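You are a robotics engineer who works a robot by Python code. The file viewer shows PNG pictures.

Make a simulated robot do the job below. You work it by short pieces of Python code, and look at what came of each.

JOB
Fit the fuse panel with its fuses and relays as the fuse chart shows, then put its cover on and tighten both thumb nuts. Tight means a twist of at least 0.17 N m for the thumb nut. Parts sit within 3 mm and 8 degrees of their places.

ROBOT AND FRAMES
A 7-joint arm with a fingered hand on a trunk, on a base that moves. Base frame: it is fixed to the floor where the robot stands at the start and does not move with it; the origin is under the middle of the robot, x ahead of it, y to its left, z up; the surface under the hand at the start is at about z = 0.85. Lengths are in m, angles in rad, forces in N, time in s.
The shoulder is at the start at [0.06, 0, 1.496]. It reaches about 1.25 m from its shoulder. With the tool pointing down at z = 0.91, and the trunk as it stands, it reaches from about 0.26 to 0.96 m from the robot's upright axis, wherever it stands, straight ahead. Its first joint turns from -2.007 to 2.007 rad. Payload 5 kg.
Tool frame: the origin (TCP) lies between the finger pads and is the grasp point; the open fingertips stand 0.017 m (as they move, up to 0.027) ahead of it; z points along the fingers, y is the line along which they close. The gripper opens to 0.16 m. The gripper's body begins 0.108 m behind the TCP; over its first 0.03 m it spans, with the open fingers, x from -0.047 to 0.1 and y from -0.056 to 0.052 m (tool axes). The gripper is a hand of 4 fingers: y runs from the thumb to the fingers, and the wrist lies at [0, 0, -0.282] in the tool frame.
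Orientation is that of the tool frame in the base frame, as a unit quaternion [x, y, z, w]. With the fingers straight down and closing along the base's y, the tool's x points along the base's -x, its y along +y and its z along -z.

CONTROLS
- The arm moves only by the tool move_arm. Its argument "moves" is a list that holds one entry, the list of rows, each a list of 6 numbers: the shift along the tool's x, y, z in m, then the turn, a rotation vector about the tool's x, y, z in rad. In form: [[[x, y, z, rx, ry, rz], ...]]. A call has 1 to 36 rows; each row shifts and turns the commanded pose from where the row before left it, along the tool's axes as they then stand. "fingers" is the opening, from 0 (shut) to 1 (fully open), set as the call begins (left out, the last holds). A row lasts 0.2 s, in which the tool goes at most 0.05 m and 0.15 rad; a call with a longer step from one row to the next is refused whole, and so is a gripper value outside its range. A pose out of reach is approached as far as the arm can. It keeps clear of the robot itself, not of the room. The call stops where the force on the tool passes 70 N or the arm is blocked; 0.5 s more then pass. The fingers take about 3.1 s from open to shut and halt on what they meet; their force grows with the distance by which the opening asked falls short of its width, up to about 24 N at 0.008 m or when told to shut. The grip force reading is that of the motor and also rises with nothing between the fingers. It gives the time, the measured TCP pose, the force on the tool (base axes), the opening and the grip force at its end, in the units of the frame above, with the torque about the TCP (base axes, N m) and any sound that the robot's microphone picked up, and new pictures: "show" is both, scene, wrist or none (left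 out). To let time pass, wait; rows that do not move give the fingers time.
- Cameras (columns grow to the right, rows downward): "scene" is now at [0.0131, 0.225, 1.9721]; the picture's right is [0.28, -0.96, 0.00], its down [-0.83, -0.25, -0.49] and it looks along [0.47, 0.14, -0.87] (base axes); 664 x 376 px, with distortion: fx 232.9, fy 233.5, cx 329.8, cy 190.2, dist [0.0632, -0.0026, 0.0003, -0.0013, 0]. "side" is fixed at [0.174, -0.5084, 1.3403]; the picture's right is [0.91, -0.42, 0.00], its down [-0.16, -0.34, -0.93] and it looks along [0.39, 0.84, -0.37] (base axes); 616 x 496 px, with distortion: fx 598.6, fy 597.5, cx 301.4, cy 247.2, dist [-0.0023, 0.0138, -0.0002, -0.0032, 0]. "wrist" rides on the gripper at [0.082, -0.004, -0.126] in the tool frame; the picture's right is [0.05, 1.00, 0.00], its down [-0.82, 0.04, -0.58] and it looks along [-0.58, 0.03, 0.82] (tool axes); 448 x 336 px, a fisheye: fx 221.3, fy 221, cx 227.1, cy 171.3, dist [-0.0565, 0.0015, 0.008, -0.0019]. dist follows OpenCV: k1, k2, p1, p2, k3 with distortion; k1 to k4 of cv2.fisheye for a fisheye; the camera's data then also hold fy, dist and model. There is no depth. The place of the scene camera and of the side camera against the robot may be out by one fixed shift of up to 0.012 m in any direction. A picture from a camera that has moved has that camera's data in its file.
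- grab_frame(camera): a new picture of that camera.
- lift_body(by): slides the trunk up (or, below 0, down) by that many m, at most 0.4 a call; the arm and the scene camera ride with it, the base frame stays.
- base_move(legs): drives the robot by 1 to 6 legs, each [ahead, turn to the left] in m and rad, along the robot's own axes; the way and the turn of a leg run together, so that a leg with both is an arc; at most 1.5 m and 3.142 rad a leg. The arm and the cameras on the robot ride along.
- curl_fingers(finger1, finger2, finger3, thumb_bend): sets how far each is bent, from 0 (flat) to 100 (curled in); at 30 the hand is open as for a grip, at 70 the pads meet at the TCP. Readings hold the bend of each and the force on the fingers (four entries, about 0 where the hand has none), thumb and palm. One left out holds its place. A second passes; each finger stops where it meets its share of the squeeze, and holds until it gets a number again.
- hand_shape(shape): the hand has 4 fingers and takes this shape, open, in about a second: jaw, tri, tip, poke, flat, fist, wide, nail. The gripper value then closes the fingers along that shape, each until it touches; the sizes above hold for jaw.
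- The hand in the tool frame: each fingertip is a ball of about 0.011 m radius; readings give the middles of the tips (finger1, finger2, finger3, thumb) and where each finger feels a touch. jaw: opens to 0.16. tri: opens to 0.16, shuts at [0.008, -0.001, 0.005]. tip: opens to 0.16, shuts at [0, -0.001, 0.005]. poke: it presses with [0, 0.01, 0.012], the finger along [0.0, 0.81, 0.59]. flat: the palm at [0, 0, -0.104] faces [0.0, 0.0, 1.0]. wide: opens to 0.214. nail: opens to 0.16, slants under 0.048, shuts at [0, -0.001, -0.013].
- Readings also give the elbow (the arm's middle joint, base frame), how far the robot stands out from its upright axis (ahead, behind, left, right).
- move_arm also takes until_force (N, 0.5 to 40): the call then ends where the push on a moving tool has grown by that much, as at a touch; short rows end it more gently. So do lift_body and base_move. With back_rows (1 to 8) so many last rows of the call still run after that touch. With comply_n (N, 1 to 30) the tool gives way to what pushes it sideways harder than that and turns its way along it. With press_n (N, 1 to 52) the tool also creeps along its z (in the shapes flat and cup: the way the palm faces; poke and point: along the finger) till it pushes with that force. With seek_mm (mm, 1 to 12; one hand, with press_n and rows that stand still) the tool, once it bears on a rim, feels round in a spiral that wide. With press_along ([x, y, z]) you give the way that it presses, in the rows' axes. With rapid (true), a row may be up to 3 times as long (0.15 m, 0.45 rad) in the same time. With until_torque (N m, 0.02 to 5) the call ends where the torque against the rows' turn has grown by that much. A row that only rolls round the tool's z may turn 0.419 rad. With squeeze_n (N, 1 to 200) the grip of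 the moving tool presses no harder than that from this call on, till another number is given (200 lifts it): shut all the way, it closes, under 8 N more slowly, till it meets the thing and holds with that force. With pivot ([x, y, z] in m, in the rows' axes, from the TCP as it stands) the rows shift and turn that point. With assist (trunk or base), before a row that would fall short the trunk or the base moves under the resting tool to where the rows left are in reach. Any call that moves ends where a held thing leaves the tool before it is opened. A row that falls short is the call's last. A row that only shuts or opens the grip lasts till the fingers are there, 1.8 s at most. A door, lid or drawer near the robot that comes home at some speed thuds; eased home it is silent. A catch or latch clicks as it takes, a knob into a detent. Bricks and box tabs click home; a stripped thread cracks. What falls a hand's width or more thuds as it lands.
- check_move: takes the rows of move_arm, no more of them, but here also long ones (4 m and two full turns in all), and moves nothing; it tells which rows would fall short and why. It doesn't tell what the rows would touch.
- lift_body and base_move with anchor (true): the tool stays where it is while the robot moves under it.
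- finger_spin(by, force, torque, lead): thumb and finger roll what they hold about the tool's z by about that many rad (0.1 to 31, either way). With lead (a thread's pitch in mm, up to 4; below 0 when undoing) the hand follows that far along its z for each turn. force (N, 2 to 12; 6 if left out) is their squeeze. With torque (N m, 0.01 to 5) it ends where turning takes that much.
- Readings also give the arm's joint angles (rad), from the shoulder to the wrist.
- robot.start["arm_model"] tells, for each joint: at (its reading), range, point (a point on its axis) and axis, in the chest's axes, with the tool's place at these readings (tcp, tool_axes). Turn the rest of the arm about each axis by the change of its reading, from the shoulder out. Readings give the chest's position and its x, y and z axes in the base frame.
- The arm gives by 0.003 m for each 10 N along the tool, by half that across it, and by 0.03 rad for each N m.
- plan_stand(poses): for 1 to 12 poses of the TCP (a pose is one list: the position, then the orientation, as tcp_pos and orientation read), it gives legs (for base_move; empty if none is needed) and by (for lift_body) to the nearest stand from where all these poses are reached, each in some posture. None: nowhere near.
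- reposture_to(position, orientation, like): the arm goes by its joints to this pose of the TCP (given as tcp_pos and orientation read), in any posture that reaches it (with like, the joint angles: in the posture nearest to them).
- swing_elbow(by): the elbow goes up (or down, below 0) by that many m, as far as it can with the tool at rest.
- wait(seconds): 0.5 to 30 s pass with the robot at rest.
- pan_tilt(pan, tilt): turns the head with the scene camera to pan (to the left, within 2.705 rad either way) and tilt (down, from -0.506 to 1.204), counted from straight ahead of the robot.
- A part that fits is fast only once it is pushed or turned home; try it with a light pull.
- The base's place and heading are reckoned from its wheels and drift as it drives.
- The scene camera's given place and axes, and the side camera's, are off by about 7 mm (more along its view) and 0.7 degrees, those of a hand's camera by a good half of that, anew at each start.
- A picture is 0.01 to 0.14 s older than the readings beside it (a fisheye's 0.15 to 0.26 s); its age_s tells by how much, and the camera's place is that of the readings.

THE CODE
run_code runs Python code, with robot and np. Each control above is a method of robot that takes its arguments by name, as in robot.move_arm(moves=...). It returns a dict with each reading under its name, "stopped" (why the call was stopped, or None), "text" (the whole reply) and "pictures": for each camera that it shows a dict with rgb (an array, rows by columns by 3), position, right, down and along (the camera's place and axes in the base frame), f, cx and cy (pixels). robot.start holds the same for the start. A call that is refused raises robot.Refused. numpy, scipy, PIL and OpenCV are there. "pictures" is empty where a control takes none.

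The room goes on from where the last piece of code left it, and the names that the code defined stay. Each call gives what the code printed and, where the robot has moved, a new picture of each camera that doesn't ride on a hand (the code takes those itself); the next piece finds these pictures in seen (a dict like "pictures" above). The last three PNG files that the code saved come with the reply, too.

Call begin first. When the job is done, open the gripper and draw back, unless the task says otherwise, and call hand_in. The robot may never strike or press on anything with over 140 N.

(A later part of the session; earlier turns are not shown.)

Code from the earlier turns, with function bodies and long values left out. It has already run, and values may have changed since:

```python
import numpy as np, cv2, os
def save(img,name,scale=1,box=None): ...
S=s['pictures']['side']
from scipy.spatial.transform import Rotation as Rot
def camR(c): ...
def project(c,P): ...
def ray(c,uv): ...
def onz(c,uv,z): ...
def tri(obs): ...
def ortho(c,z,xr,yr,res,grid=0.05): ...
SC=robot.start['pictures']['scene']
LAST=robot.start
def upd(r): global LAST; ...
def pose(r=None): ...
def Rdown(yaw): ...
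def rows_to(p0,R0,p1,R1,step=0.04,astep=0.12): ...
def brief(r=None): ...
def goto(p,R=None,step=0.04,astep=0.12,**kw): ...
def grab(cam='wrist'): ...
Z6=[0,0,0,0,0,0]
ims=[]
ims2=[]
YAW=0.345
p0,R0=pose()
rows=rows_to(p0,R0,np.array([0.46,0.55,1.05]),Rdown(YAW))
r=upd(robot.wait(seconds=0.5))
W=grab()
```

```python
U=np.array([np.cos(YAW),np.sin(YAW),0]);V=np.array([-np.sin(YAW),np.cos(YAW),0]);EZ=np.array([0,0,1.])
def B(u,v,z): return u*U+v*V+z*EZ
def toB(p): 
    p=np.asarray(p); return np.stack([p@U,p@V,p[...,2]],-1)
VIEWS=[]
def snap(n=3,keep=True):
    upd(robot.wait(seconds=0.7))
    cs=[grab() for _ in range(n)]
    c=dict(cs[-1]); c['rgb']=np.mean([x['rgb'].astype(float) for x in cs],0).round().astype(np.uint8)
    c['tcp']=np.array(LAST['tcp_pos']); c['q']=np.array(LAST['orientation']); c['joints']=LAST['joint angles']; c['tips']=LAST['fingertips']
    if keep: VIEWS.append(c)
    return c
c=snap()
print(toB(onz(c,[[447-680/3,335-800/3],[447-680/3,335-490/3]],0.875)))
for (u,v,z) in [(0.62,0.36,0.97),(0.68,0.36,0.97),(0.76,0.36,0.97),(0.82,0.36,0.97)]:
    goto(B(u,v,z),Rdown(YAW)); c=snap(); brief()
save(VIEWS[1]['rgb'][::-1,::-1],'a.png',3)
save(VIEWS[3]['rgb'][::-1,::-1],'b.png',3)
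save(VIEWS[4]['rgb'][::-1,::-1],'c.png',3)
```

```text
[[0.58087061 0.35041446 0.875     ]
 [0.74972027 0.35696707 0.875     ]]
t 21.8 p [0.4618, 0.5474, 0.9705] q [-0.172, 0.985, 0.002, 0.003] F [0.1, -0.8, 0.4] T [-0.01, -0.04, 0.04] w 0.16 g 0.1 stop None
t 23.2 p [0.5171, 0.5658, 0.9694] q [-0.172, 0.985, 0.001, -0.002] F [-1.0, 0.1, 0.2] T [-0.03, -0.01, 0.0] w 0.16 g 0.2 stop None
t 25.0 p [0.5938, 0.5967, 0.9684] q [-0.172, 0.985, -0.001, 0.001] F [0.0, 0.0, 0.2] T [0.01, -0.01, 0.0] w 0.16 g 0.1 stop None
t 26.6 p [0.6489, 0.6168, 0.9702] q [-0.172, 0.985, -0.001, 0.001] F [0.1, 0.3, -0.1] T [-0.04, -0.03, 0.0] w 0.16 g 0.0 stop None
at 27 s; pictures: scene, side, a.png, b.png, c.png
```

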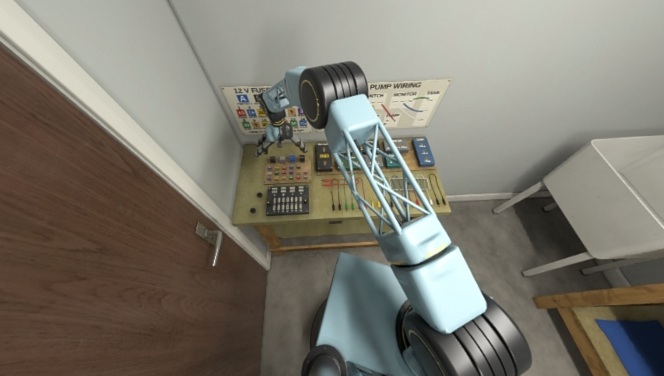

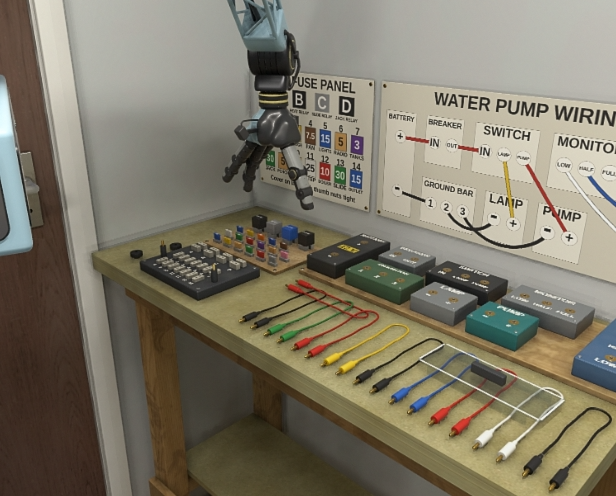

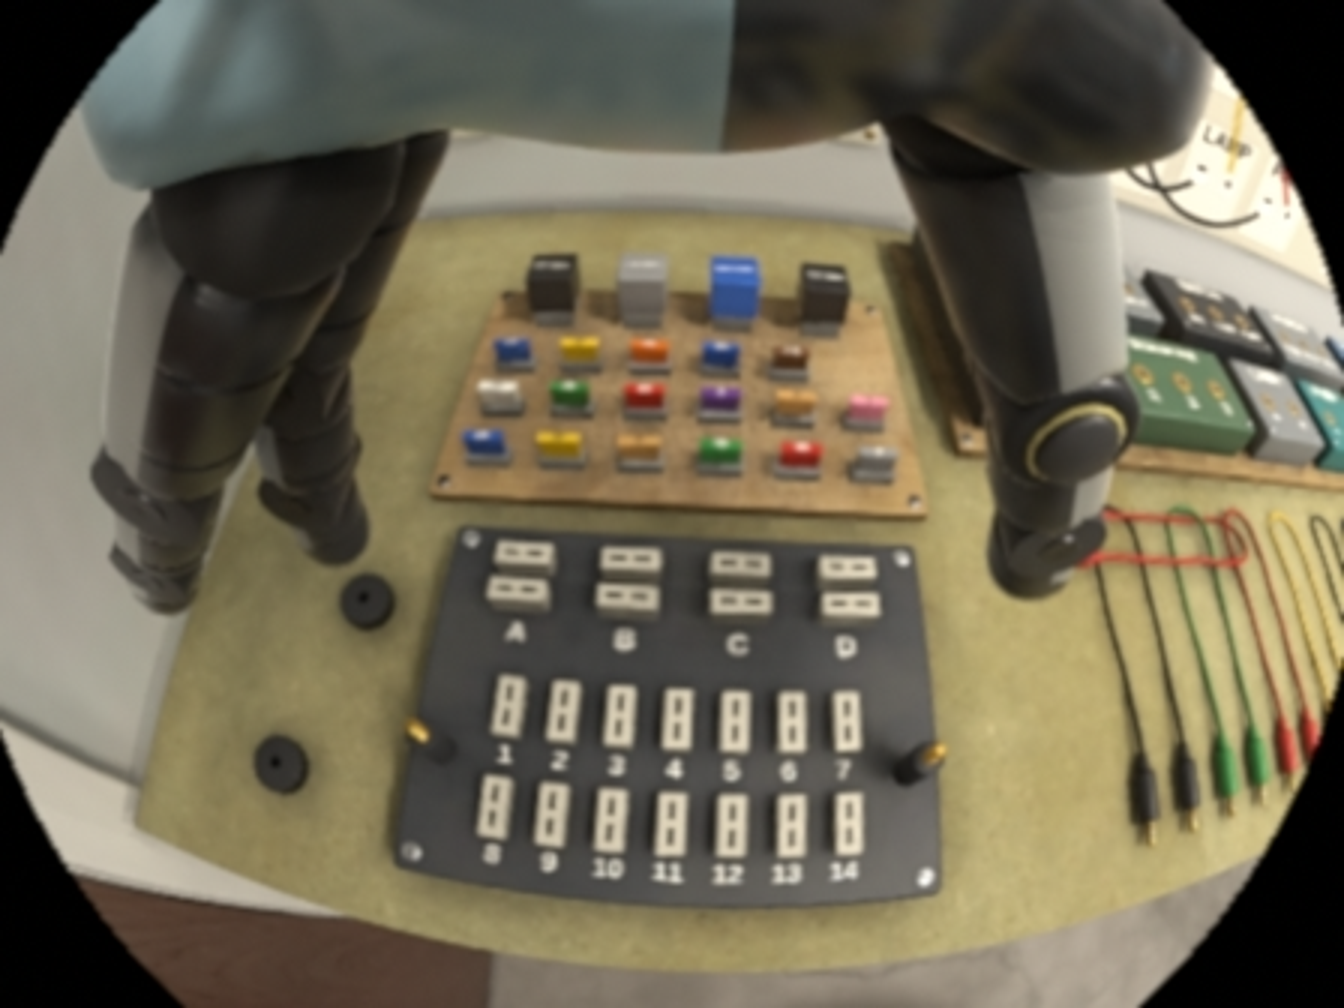

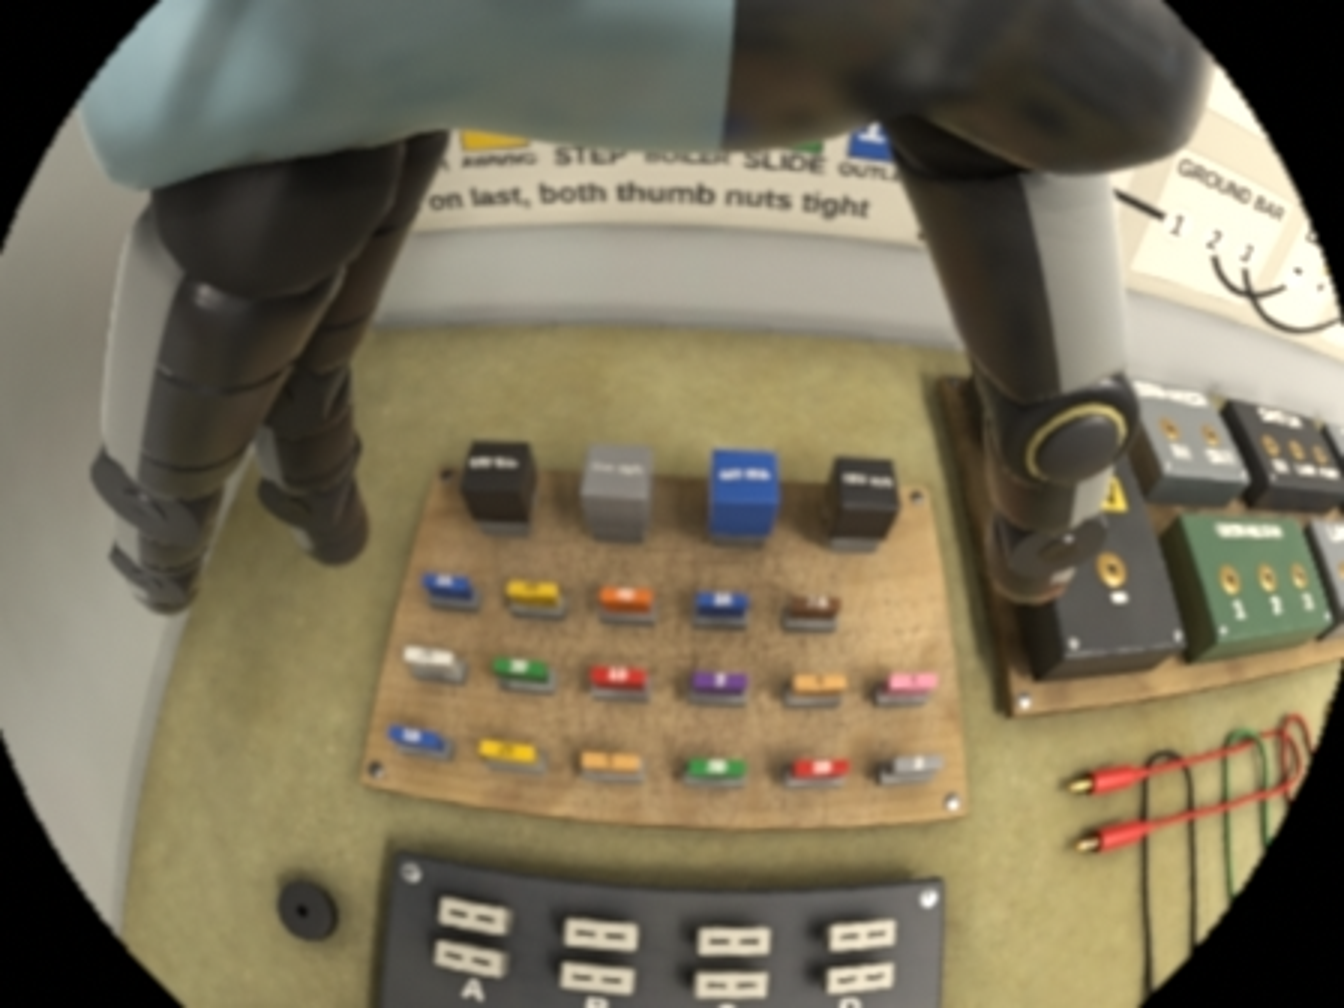

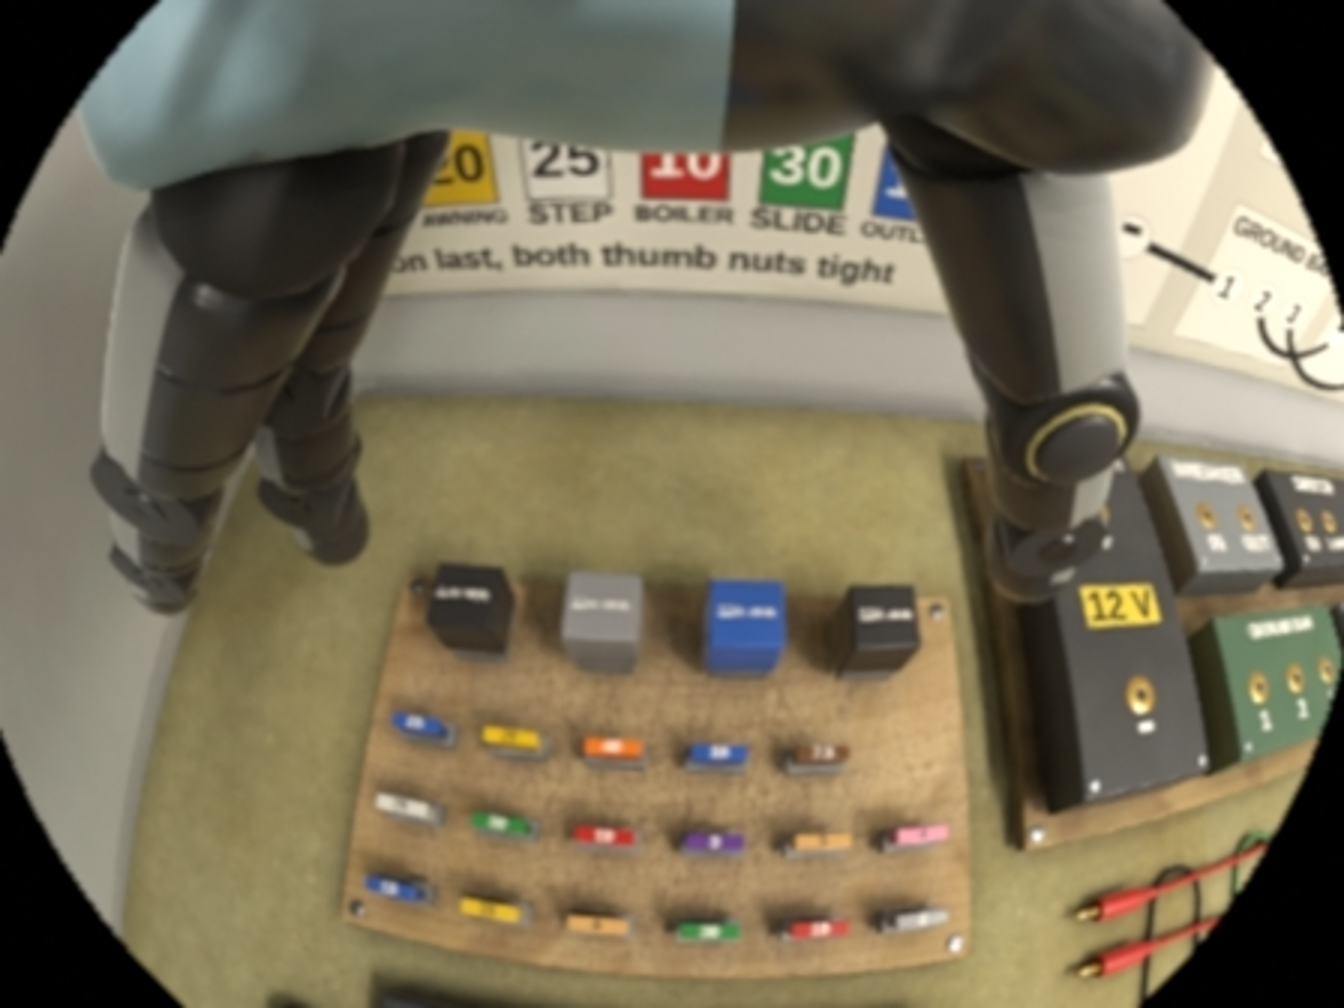

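```python
for (u,v,z,dy) in [(0.76,0.36,0.97,-np.pi/2),(0.70,0.32,0.97,-np.pi/2),(0.60,0.32,0.97,-np.pi/2),(0.60,0.38,0.97,-np.pi/2),(0.62,0.35,1.02,-np.pi/4),(0.62,0.35,0.97,np.pi/2),(0.70,0.35,0.97,np.pi/2),(0.76,0.35,0.97,np.pi/2)]:
    goto(B(u,v,z),Rdown(YAW+dy)); c=snap(); brief(); print(LAST['joint angles'])
save(VIEWS[5]['rgb'][::-1,::-1],'a.png',3)
save(VIEWS[7]['rgb'][::-1,::-1],'b.png',3)
save(VIEWS[10]['rgb'][::-1,::-1],'c.png',3)
```

```text
t 30.4 p [0.5944, 0.5958, 0.9728] q [0.575, 0.818, 0.0, -0.003] F [0.8, 0.2, 0.8] T [0.01, 0.03, -0.02] w 0.16 g 0.0 stop None
[-0.944, 1.093, -0.178, 1.328, 0.239, 0.742, 0.337]
t 32.0 p [0.549, 0.5382, 0.9675] q [0.576, 0.818, -0.002, 0.002] F [-1.1, 0.4, 0.5] T [0.05, -0.01, -0.03] w 0.16 g 0.1 stop None
[-0.955, 0.997, -0.176, 1.578, 0.26, 0.593, 0.295]
t 33.7 p [0.4563, 0.5039, 0.9702] q [0.575, 0.818, 0.0, 0.002] F [0.7, 0.0, 0.3] T [0.04, 0.02, 0.0] w 0.16 g 0.1 stop None
[-1.023, 0.895, -0.152, 1.836, 0.276, 0.431, 0.33]
t 35.3 p [0.4378, 0.5605, 0.9697] q [0.575, 0.818, 0.002, -0.003] F [1.4, 1.0, -0.6] T [0.01, -0.04, 0.01] w 0.16 g 0.0 stop None
[-1.094, 0.93, -0.159, 1.738, 0.283, 0.492, 0.403]
t 37.9 p [0.4658, 0.5397, 1.0212] q [0.22, 0.976, -0.002, -0.002] F [-0.5, -0.4, 0.0] T [0.0, 0.0, 0.07] w 0.16 g 0.0 stop None
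[-0.929, 0.841, -0.003, 1.758, 0.007, 0.546, -0.206]
t 43.0 p [0.4658, 0.5404, 0.9701] q [0.819, -0.574, 0.002, -0.002] F [-0.6, -0.4, 1.1] T [-0.04, -0.01, 0.02] w 0.16 g 0.2 stop None
[-0.569, 1.0, 0.487, 1.74, -0.78, 0.602, -1.958]
t 44.6 p [0.5407, 0.5646, 0.969] q [0.818, -0.575, 0.0, 0.001] F [-0.6, -0.7, 0.1] T [0.03, 0.03, -0.04] w 0.16 g 0.2 stop None
[-0.515, 1.091, 0.534, 1.531, -0.744, 0.733, -2.107]
t 46.1 p [0.5963, 0.5867, 0.9697] q [0.818, -0.575, 0.001, 0.002] F [0.2, -0.4, 0.8] T [0.0, -0.01, 0.0] w 0.16 g 0.0 stop None
[-0.503, 1.169, 0.559, 1.344, -0.721, 0.836, -2.213]
at 46 s; pictures: scene, side, a.png, b.png, c.png
```

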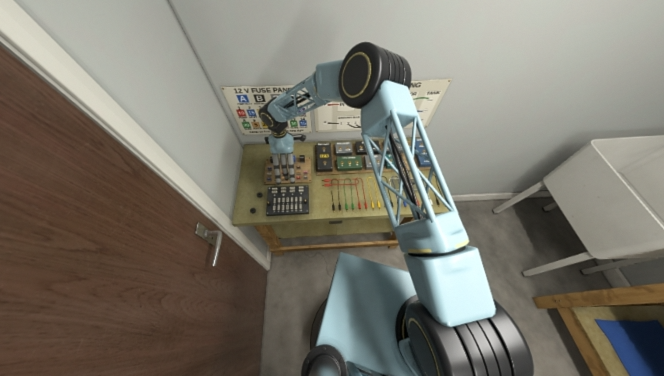

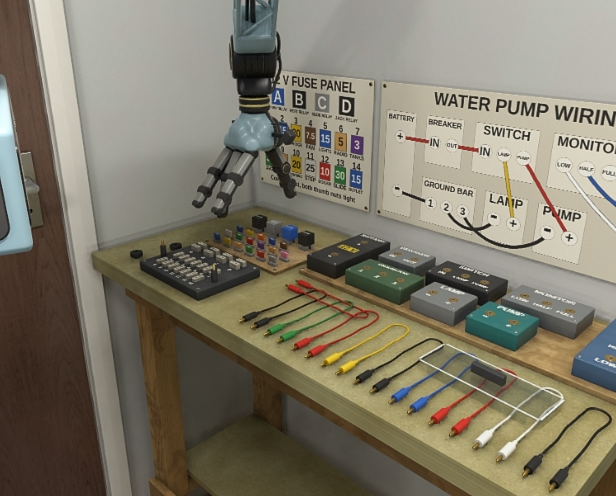

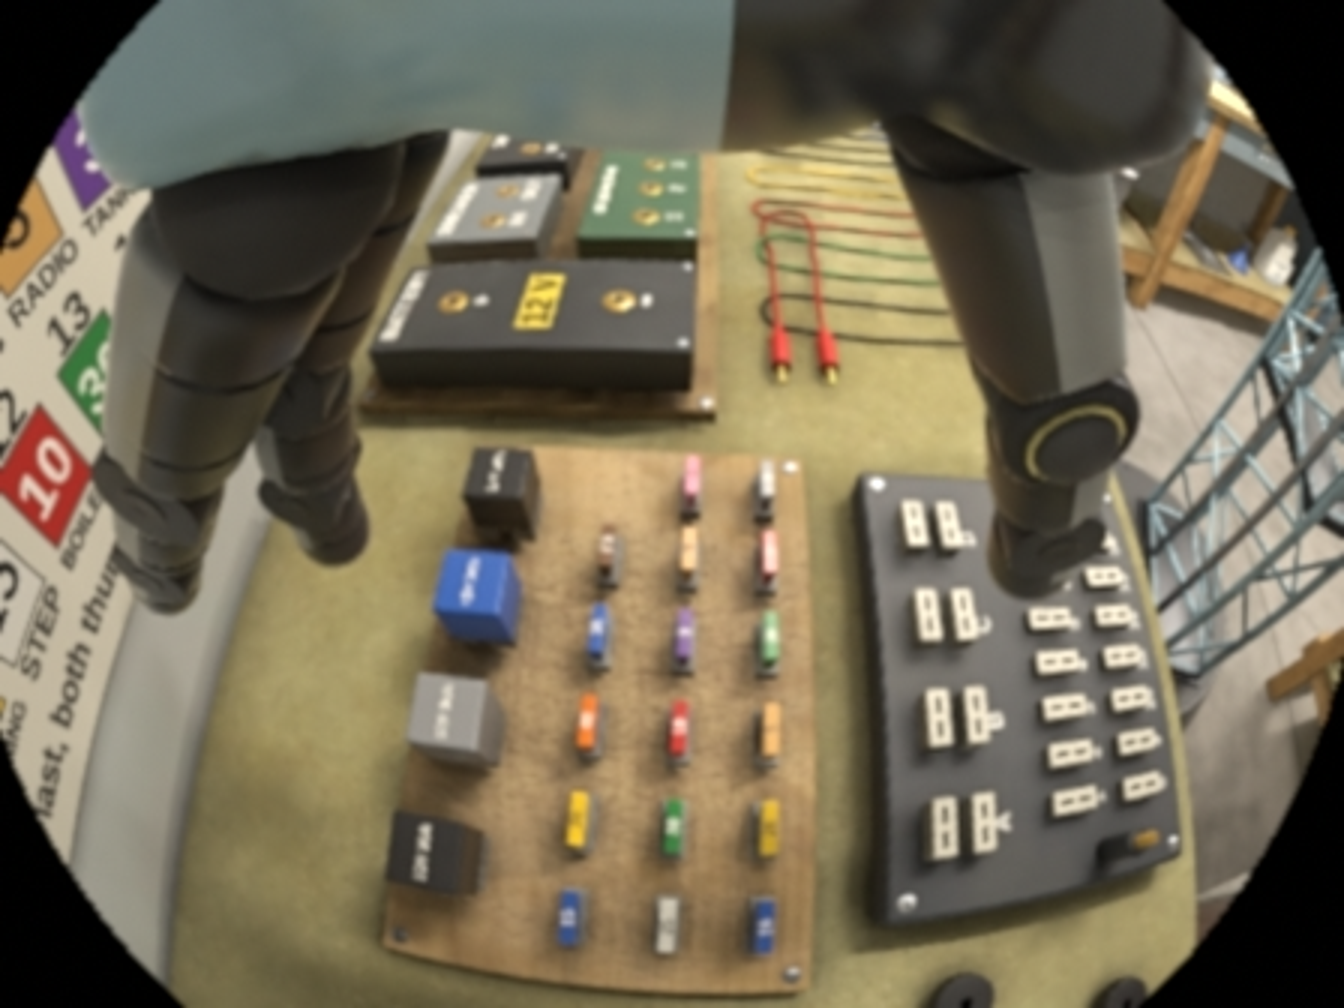

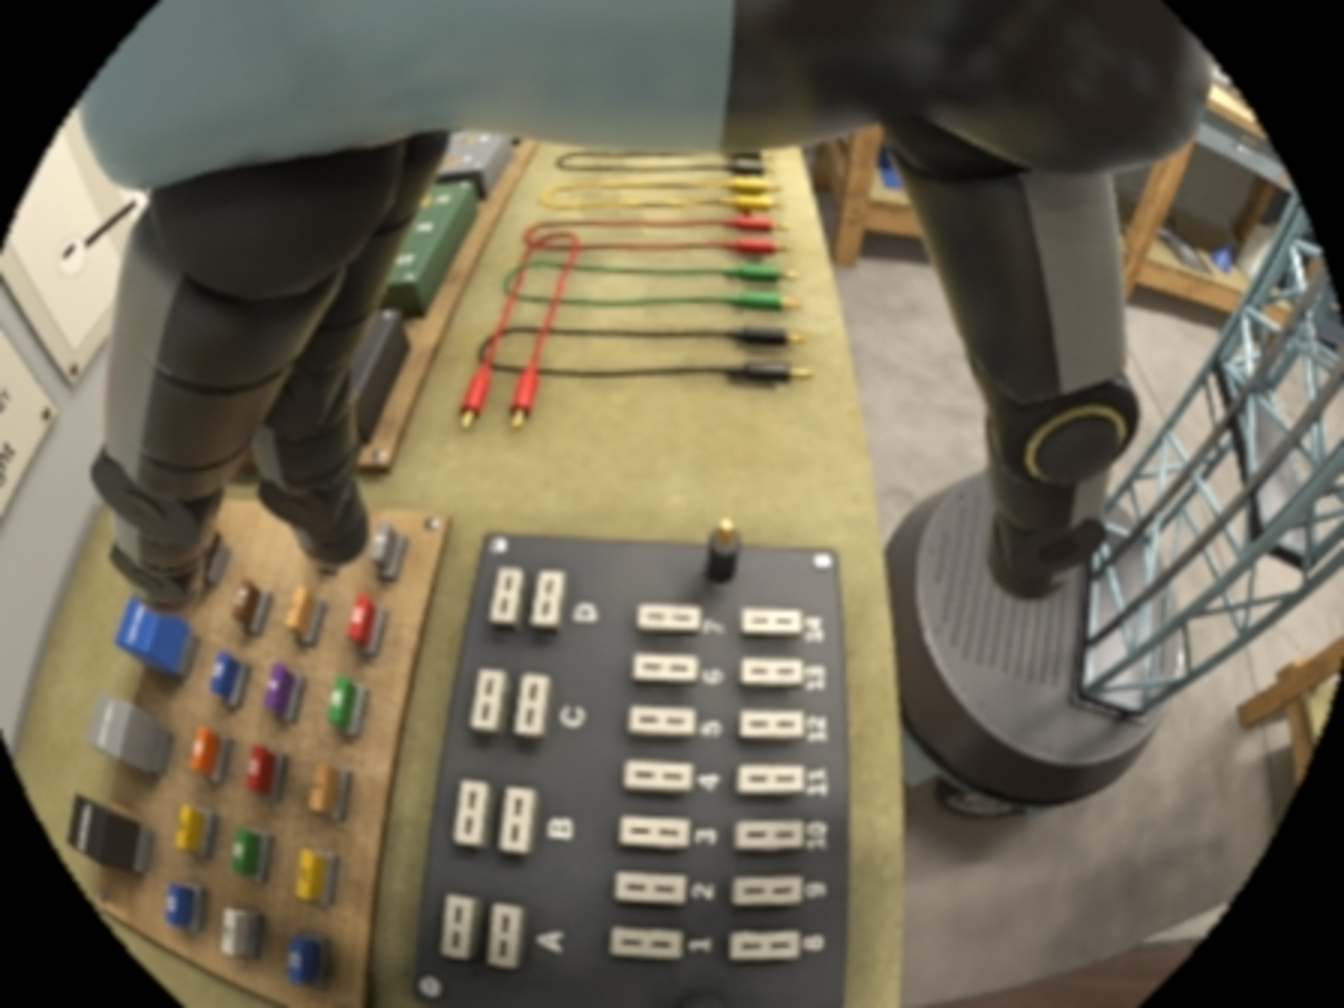

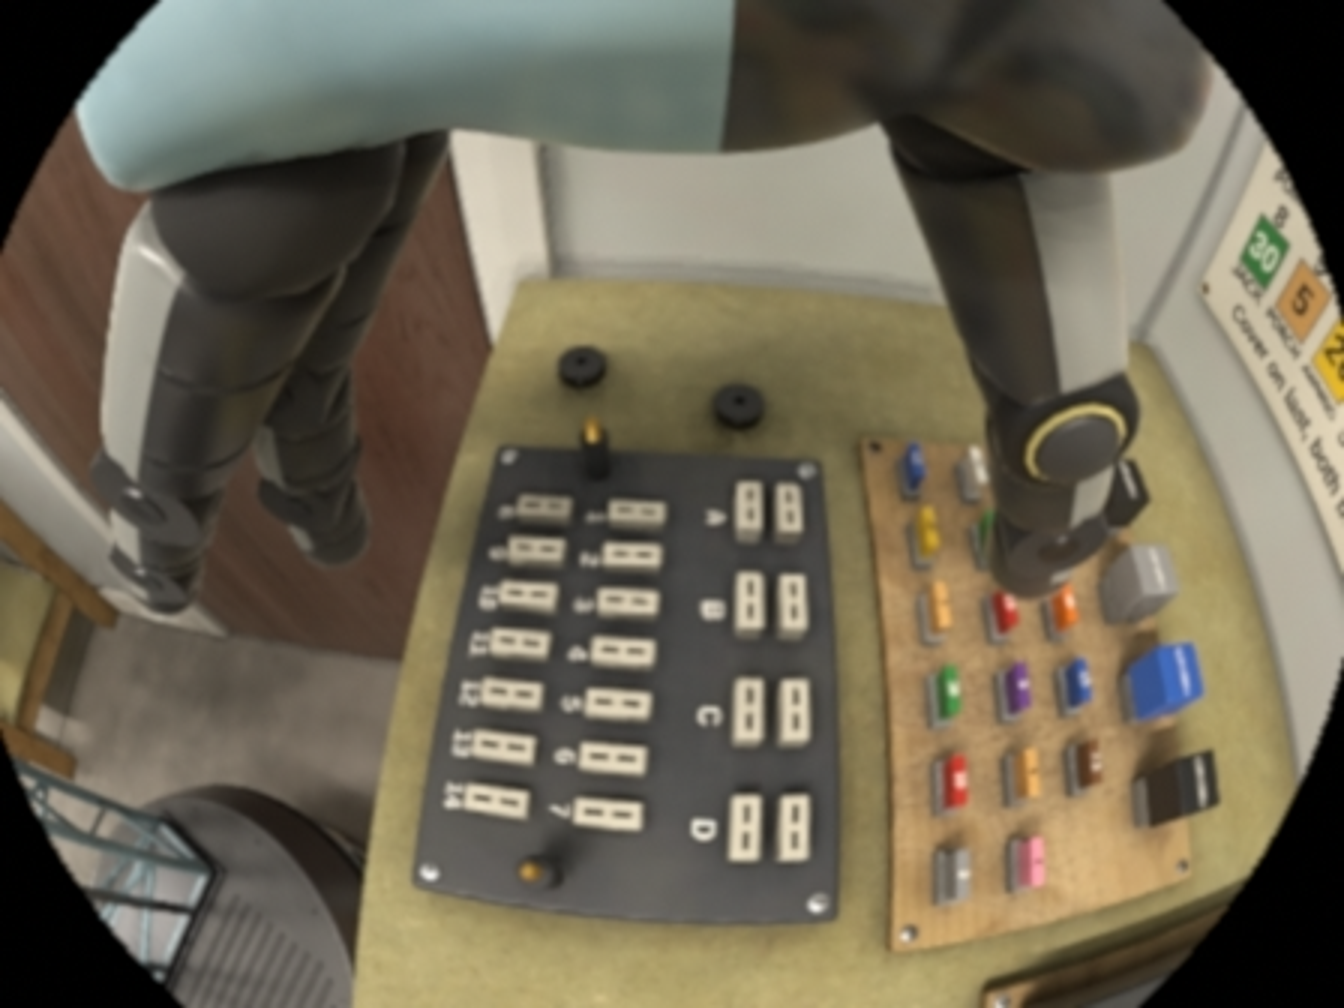

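```python
def orthoB(c,z,ur,vr,res,grid=0.01,lab=True):
    us=np.arange(ur[1],ur[0],-res); vs=np.arange(vr[1],vr[0],-res)
    X,Y=np.meshgrid(us,vs,indexing='ij')
    P=X[...,None]*U+Y[...,None]*V+z*EZ
    uv=project(c,P).astype(np.float32)
    im=cv2.remap(c['rgb'],uv[...,0],uv[...,1],cv2.INTER_CUBIC)
    if grid:
        for x in np.arange(np.ceil(ur[0]/grid)*grid,ur[1],grid):
            r=int(round((ur[1]-x)/res)); cv2.putText(im,'%.0f'%(x*1000),(2,r+4),0,0.35,(255,255,0),1)
            for y in np.arange(np.ceil(vr[0]/grid)*grid,vr[1],grid):
                q=int(round((vr[1]-y)/res)); cv2.drawMarker(im,(q,r),(0,255,255),cv2.MARKER_CROSS,3,1)
        for y in np.arange(np.ceil(vr[0]/grid)*grid,vr[1],grid):
            q=int(round((vr[1]-y)/res)); cv2.putText(im,'%.0f'%(y*1000),(q-10,10),0,0.35,(255,255,0),1)
    return im
ims=[orthoB(VIEWS[i],0.877,(0.53,0.71),(0.24,0.47),0.00035) for i in (1,7,10,0)]
save(np.vstack([np.hstack(ims[:2]),np.hstack(ims[2:])]),'a.png')
for c in VIEWS[:3]:
    Rt=Rot.from_quat(c['q']); print(Rt.inv().apply(c['position']-c['tcp']), (camR(c)@Rt.as_matrix()).round(4).tolist())
```

```text
[ 0.08245732 -0.00579745 -0.12672143] [[0.0511, 0.9987, -0.0], [-0.8153, 0.0417, -0.5775], [-0.5767, 0.0294, 0.8165]]
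[ 0.08037645 -0.00438513 -0.1278465 ] [[0.0508, 0.9987, 0.0001], [-0.8166, 0.0416, -0.5757], [-0.575, 0.0292, 0.8177]]
[ 0.07947434 -0.00510618 -0.12602899] [[0.0518, 0.9987, 0.0023], [-0.8146, 0.0435, -0.5783], [-0.5777, 0.028, 0.8158]]
at 46 s; pictures: a.png
```

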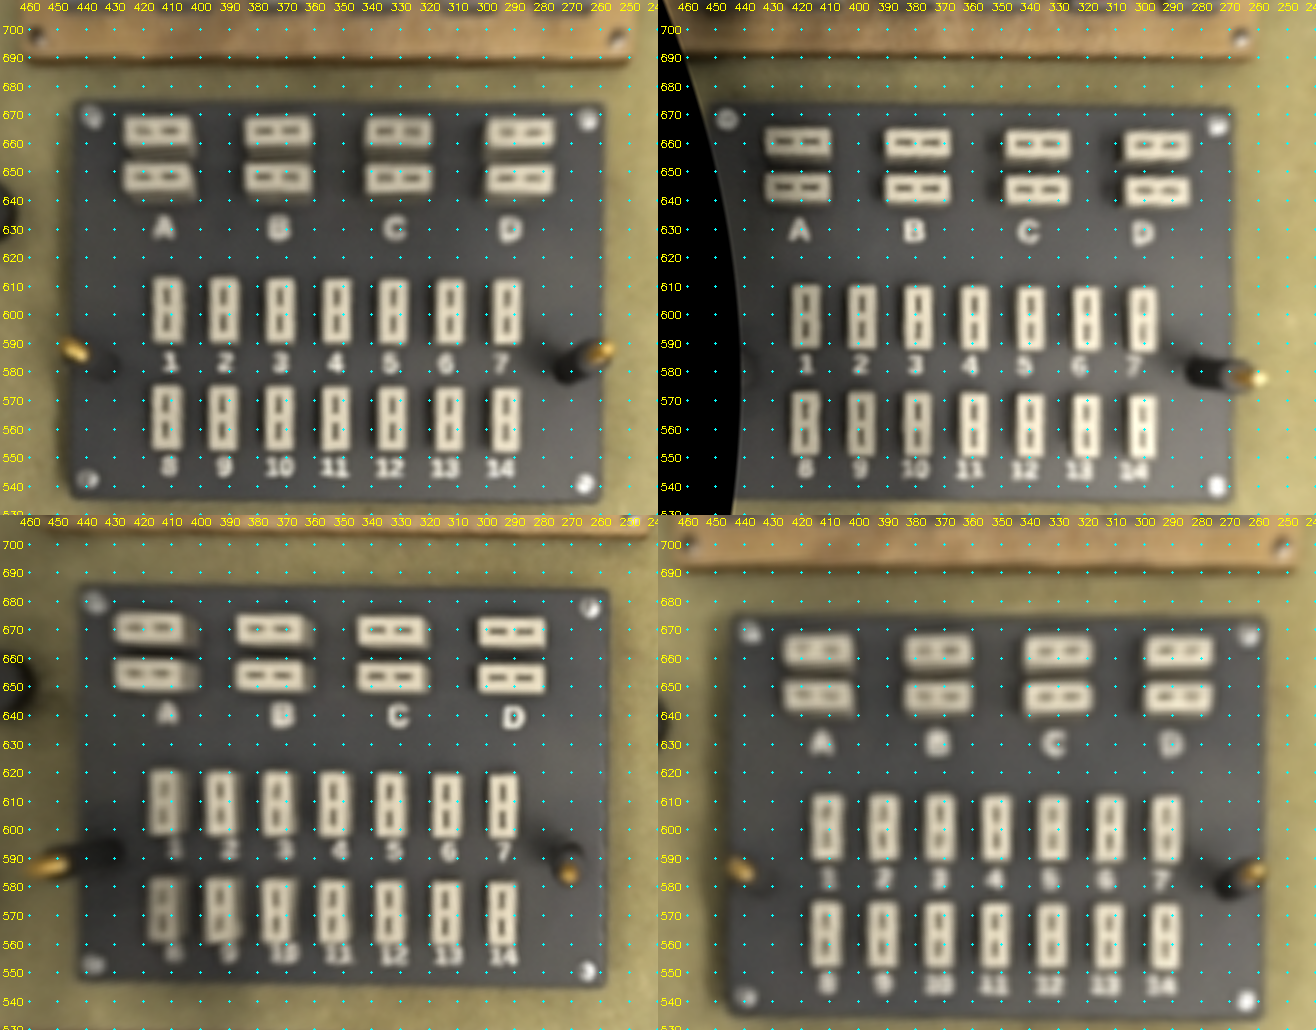

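```python
from scipy import ndimage as ndi
from scipy.optimize import least_squares
# panel model (u,v) relative to the middle between the fuse rows
SOCK={}
for i in range(7):
    SOCK[i+1]=(0.019,0.06-0.02*i,0); SOCK[i+8]=(-0.019,0.06-0.02*i,0)
for i,n in enumerate('ABCD'):
    SOCK[n+'1']=(0.066,0.0645-0.043*i,1); SOCK[n+'2']=(0.082,0.0645-0.043*i,1)
def patch(c,z,u0,v0,hu,hv,res):
    us=u0+np.arange(-int(round(hu/res)),int(round(hu/res))+1)*res; vs=v0+np.arange(-int(round(hv/res)),int(round(hv/res))+1)*res
    X,Y=np.meshgrid(us,vs,indexing='ij')
    uv=project(c,X[...,None]*U+Y[...,None]*V+z*EZ).astype(np.float32)
    return cv2.remap(c['rgb'].astype(np.float32),uv[...,0],uv[...,1],cv2.INTER_CUBIC),us,vs,uv
def sock_templ(res,rot,inner=True):
    hu,hv=(0.0098,0.0032) if inner else (0.014,0.008)
    n,m=int(round(0.02/res)),int(round(0.012/res))
    a,b=np.meshgrid(np.arange(-n,n+1)*res,np.arange(-m,m+1)*res,indexing='ij')
    T=np.where((abs(a)<0.0115)&(abs(b)<0.005),1.,0.3)
    T[(abs(abs(a)-0.0046)<0.0029)&(abs(b)<0.0008)]=0.2
    T=ndi.gaussian_filter(T,0.0009/res)
    k,l=int(round(hu/res)),int(round(hv/res))
    T=T[n-k:n+k+1,m-l:m+l+1].astype(np.float32)
    return T.T.copy() if rot else T
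def subpk(M):
    i,j=np.unravel_index(M.argmax(),M.shape); di=dj=0
    if 0<i<M.shape[0]-1: di=0.5*(M[i-1,j]-M[i+1,j])/(M[i-1,j]-2*M[i,j]+M[i+1,j])
    if 0<j<M.shape[1]-1: dj=0.5*(M[i,j-1]-M[i,j+1])/(M[i,j-1]-2*M[i,j]+M[i,j+1])
    return i+di,j+dj,M[i,j]
def find_sock(c,z,u0,v0,rot,rng,inner,res=0.0002):
    T=sock_templ(res,rot,inner)
    hu=(T.shape[0]//2)*res+rng; hv=(T.shape[1]//2)*res+rng
    P,us,vs,uv=patch(c,z,u0,v0,hu,hv,res)
    if uv.min()<2 or uv[...,0].max()>445 or uv[...,1].max()>333: return None
    M=cv2.matchTemplate(P.mean(2),T,cv2.TM_CCOEFF_NORMED)
    i,j,sc=subpk(M)
    return us[0]+(i+T.shape[0]//2)*res, vs[0]+(j+T.shape[1]//2)*res, sc
OBS=[]
for k,c in enumerate(VIEWS):
    offs=[]
    for n,(du,dv,rot) in SOCK.items():
        f=find_sock(c,0.876,0.584+du,0.3545+dv,rot,0.0085,False)
        if f and f[2]>0.75: offs.append((f[0]-0.584-du,f[1]-0.3545-dv))
    if not offs: print(k,'none'); continue
    o=np.median(offs,0); cnt=0
    for n,(du,dv,rot) in SOCK.items():
        f=find_sock(c,0.876,0.584+du+o[0],0.3545+dv+o[1],rot,0.002,True)
        if f and f[2]>0.8:
            OBS.append((k,n,project(c,B(f[0],f[1],0.876)),f[2])); cnt+=1
    print(k,len(offs),(o*1000).round(1),cnt)
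```

```text
0 22 [-2.3 -3. ] 20
1 22 [-1.4 -2.5] 22
2 15 [-1.7 -3.5] 15
3 4 [-3.5 -2.5] 8
4 none
5 19 [-3.7  5.3] 12
6 20 [-4.1  4.7] 19
7 22 [-4.3  4.4] 22
8 22 [-4.   5.7] 20
9 22 [-4.9  1.1] 22
10 22 [ 5.3 -0.6] 22
11 21 [ 5.3 -0.2] 17
12 19 [ 5.9 -1.8] 11
at 46 s; pictures: none, as the robot has not moved
```

```python
def withpose(c,pos,Rm):
    d=dict(c); d['position']=np.array(pos); d['right'],d['down'],d['along']=Rm; return d
def sockP(n,pp):
    u0,v0,th,zf,zr,pc,pr,r0,r1,rp,rv=pp
    if isinstance(n,int): i=(n-1)%7; du=pr/2*(1 if n<8 else -1); dv=(3-i)*pc; z=zf
    else: i='ABCD'.index(n[0]); du=r0+(r1 if n[1]=='2' else 0); dv=(1.5-i)*rp+rv; z=zr
    return B(u0+du*np.cos(th)-dv*np.sin(th),v0+du*np.sin(th)+dv*np.cos(th),z)
def corr(c,x):
    R0=Rot.from_matrix(camR(c).T)
    return withpose(c,c['position']+R0.apply(x[:3]),(R0*Rot.from_rotvec(x[3:6])).as_matrix().T)
pp0=np.array([0.584,0.3545,0,0.876,0.876,0.02,0.038,0.066,0.016,0.043,0])
def res1(x):
    cs=[corr(c,x[:6]) for c in VIEWS]
    return np.concatenate([project(cs[k],sockP(n,x[6:]))-uv for k,n,uv,_ in OBS]+[x[:3]/0.004*0.3,x[3:6]/0.007*0.3])
f=least_squares(res1,np.r_[np.zeros(6),pp0],loss='soft_l1',f_scale=0.5,x_scale=0.001)
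np.set_printoptions(suppress=True,precision=4,linewidth=160)
print(f.x, np.sqrt(np.mean(f.fun**2)))
X1=f.x
# per view free pose
for k,c in enumerate(VIEWS):
    ob=[(n,uv) for kk,n,uv,_ in OBS if kk==k]
    if len(ob)<10: continue
    c1=corr(c,X1[:6])
    def rs(y):
        d=withpose(c1,c1['position']+y[:3],(Rot.from_rotvec(y[3:])*Rot.from_matrix(camR(c1).T)).as_matrix().T)
        return np.concatenate([project(d,sockP(n,X1[6:]))-uv for n,uv in ob])
    g=least_squares(rs,np.zeros(6),x_scale=0.001)
    g2=least_squares(lambda y:rs(np.r_[y,0,0,0]),np.zeros(3),x_scale=0.001)
    Rt=Rot.from_quat(c['q'])
    print(k,(g.x*1000).round(1),np.sqrt(np.mean(g.fun**2)).round(2),'| t only',(g2.x*1000).round(1),np.sqrt(np.mean(g2.fun**2)).round(2),'| tcp-based minus cam',((c['tcp']+Rt.apply([0.0812,-0.0047,-0.1265])-c['position'])*1000).round(1))
```

```text
[ 0.0042  0.0112 -0.0139 -0.006   0.0014  0.0016  0.5848  0.3571 -0.0099  0.8927  0.8966  0.0201  0.0381  0.0642  0.016   0.0421  0.0002] 0.3730581882128112
0 [ 2.1 -3.7  1.2 12.4  7.8  2. ] 0.08 | t only [-0.3  0.2  0.8] 0.1 | tcp-based minus cam [ 0.8  1.5 -0.2]
1 [ 1.7 -1.7  0.   6.2  8.9  1.5] 0.07 | t only [-0.3 -0.1 -0.6] 0.11 | tcp-based minus cam [-0.7 -0.6 -1.4]
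2 [ 1.2 -1.1  0.4  7.4  9.7  0.2] 0.1 | t only [-0.9  0.6  0.2] 0.12 | tcp-based minus cam [-1.8 -0.2  0.5]
5 [-1.8 -2.   2.4  7.2 -8.8  0.8] 0.06 | t only [-0.3 -0.9 -0.6] 0.11 | tcp-based minus cam [-1.1 -0.9  1.5]
6 [-1.8 -1.2  1.6  5.4 -9.5  0.2] 0.09 | t only [ 0.2 -0.1  0. ] 0.13 | tcp-based minus cam [-0.6  1.4 -0.1]
7 [-0.3  0.3  1.3  1.3 -1.4 -0.4] 0.06 | t only [-0.   0.6  1.3] 0.06 | tcp-based minus cam [-1.3  0.9  0.9]
8 [-0.4 -1.4  0.4  4.4 -2.8 -1.1] 0.11 | t only [ 0.1 -0.5  0.1] 0.14 | tcp-based minus cam [ 0.1 -1.6 -0.2]
9 [ 1.7 -1.9  1.4  6.5  6.6  1.1] 0.06 | t only [-0.1 -0.1  0.5] 0.08 | tcp-based minus cam [ 0.4 -0.9  0.4]
10 [ 1.5  1.  -0.  -3.1  5.3  2.2] 0.06 | t only [ 0.1  0.2 -0.1] 0.09 | tcp-based minus cam [-0.6  1.5  0.9]
11 [-0.2 -0.6 -0.4  0.9 -1.5 -3. ] 0.09 | t only [ 0.3  0.  -0.6] 0.12 | tcp-based minus cam [-0.3  0.5 -1.5]
12 [-0.5  0.4 -0.2  1.9  0.5 -1.7] 0.06 | t only [-0.5  1.1 -0. ] 0.06 | tcp-based minus cam [-1.8  1.7 -0.7]
at 46 s; pictures: none, as the robot has not moved
```

```python
def Rt_(dy,rx=0,ry=0): return Rdown(YAW+dy)*Rot.from_rotvec([rx,ry,0])
for (u,v,z,dy,rx,ry) in [(0.62,0.35,1.0,0,0,0.45),(0.66,0.35,0.99,0,0,0.55),(0.72,0.35,0.99,0,0,0.3),(0.60,0.35,1.0,0,0,-0.3),(0.62,0.35,1.02,0,0.35,0),(0.62,0.35,1.02,0,-0.35,0),(0.62,0.35,1.0,-np.pi/2,0,0.4),(0.62,0.35,0.98,0,0,0)]:
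    p0,R0=pose(); rows=rows_to(p0,R0,B(u,v,z),Rt_(dy,rx,ry))
    t=robot.check_move(moves=[rows])['text']; print(t)
    if 'every row' not in t: continue
    goto(B(u,v,z),Rt_(dy,rx,ry)); c=snap(); brief()
save(VIEWS[13]['rgb'][::-1,::-1],'a.png',3)
save(VIEWS[15]['rgb'][::-1,::-1],'b.png',3)
```

```text
every row is in reach
fingertips at the last pose, as now bent (base frame): [[0.403, 0.65, 1.027], [0.432, 0.624, 0.995], [0.454, 0.668, 1.002], [0.494, 0.451, 0.996]]
t 50.0 p [0.4651, 0.5404, 1.0021] q [-0.168, 0.96, -0.035, -0.22] F [0.3, -0.1, 0.0] T [0.02, -0.01, -0.02] w 0.16 g 0.0 stop None
every row is in reach
fingertips at the last pose, as now bent (base frame): [[0.444, 0.663, 1.017], [0.469, 0.636, 0.983], [0.492, 0.68, 0.985], [0.532, 0.463, 0.985]]
t 51.5 p [0.5026, 0.5519, 0.9892] q [-0.165, 0.949, -0.047, -0.265] F [-0.5, -0.4, 0.1] T [0.02, 0.02, 0.02] w 0.16 g 0.1 stop None
every row is in reach
fingertips at the last pose, as now bent (base frame): [[0.494, 0.682, 1.012], [0.527, 0.657, 0.983], [0.548, 0.701, 0.994], [0.589, 0.484, 0.985]]
t 53.3 p [0.5593, 0.5727, 0.9898] q [-0.169, 0.974, -0.026, -0.148] F [0.0, -0.6, 0.3] T [0.02, -0.02, 0.03] w 0.16 g 0.0 stop None
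every row is in reach
fingertips at the last pose, as now bent (base frame): [[0.373, 0.638, 1.005], [0.417, 0.618, 0.994], [0.427, 0.658, 1.023], [0.479, 0.445, 0.995]]
t 55.8 p [0.4456, 0.5327, 0.9985] q [-0.169, 0.974, 0.026, 0.147] F [-0.8, -0.9, 0.1] T [0.01, -0.01, -0.02] w 0.16 g 0.0 stop None
every row is in reach
fingertips at the last pose, as now bent (base frame): [[0.396, 0.643, 0.992], [0.437, 0.617, 0.984], [0.452, 0.664, 0.992], [0.496, 0.455, 1.049]]
t 57.7 p [0.4658, 0.5385, 1.0209] q [-0.171, 0.97, -0.171, 0.032] F [-0.5, -0.3, -1.2] T [-0.02, -0.02, 0.01] w 0.16 g 0.1 stop None
every row is in reach
fingertips at the last pose, as now bent (base frame): [[0.399, 0.635, 1.077], [0.436, 0.621, 1.045], [0.456, 0.655, 1.077], [0.494, 0.458, 0.984]]
t 60.1 p [0.4649, 0.5394, 1.0195] q [-0.169, 0.97, 0.172, -0.031] F [-0.1, 0.4, 0.7] T [-0.01, 0.01, -0.01] w 0.16 g 0.2 stop None
every row is in reach
fingertips at the last pose, as now bent (base frame): [[0.576, 0.601, 1.025], [0.55, 0.571, 0.994], [0.594, 0.549, 1.002], [0.377, 0.509, 0.997]]
t 64.1 p [0.4651, 0.539, 1.0] q [0.566, 0.8, 0.113, -0.162] F [-0.4, -0.2, -0.4] T [-0.03, -0.02, 0.03] w 0.16 g 0.1 stop None
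every row is in reach
fingertips at the last pose, as now bent (base frame): [[0.394, 0.646, 0.995], [0.434, 0.624, 0.974], [0.451, 0.666, 0.995], [0.496, 0.451, 0.976]]
t 68.0 p [0.4646, 0.5398, 0.9792] q [-0.171, 0.985, 0.0, 0.0] F [1.0, -0.1, 0.0] T [0.02, 0.02, 0.02] w 0.16 g 0.1 stop None
at 68 s; pictures: scene, side, a.png, b.png
```

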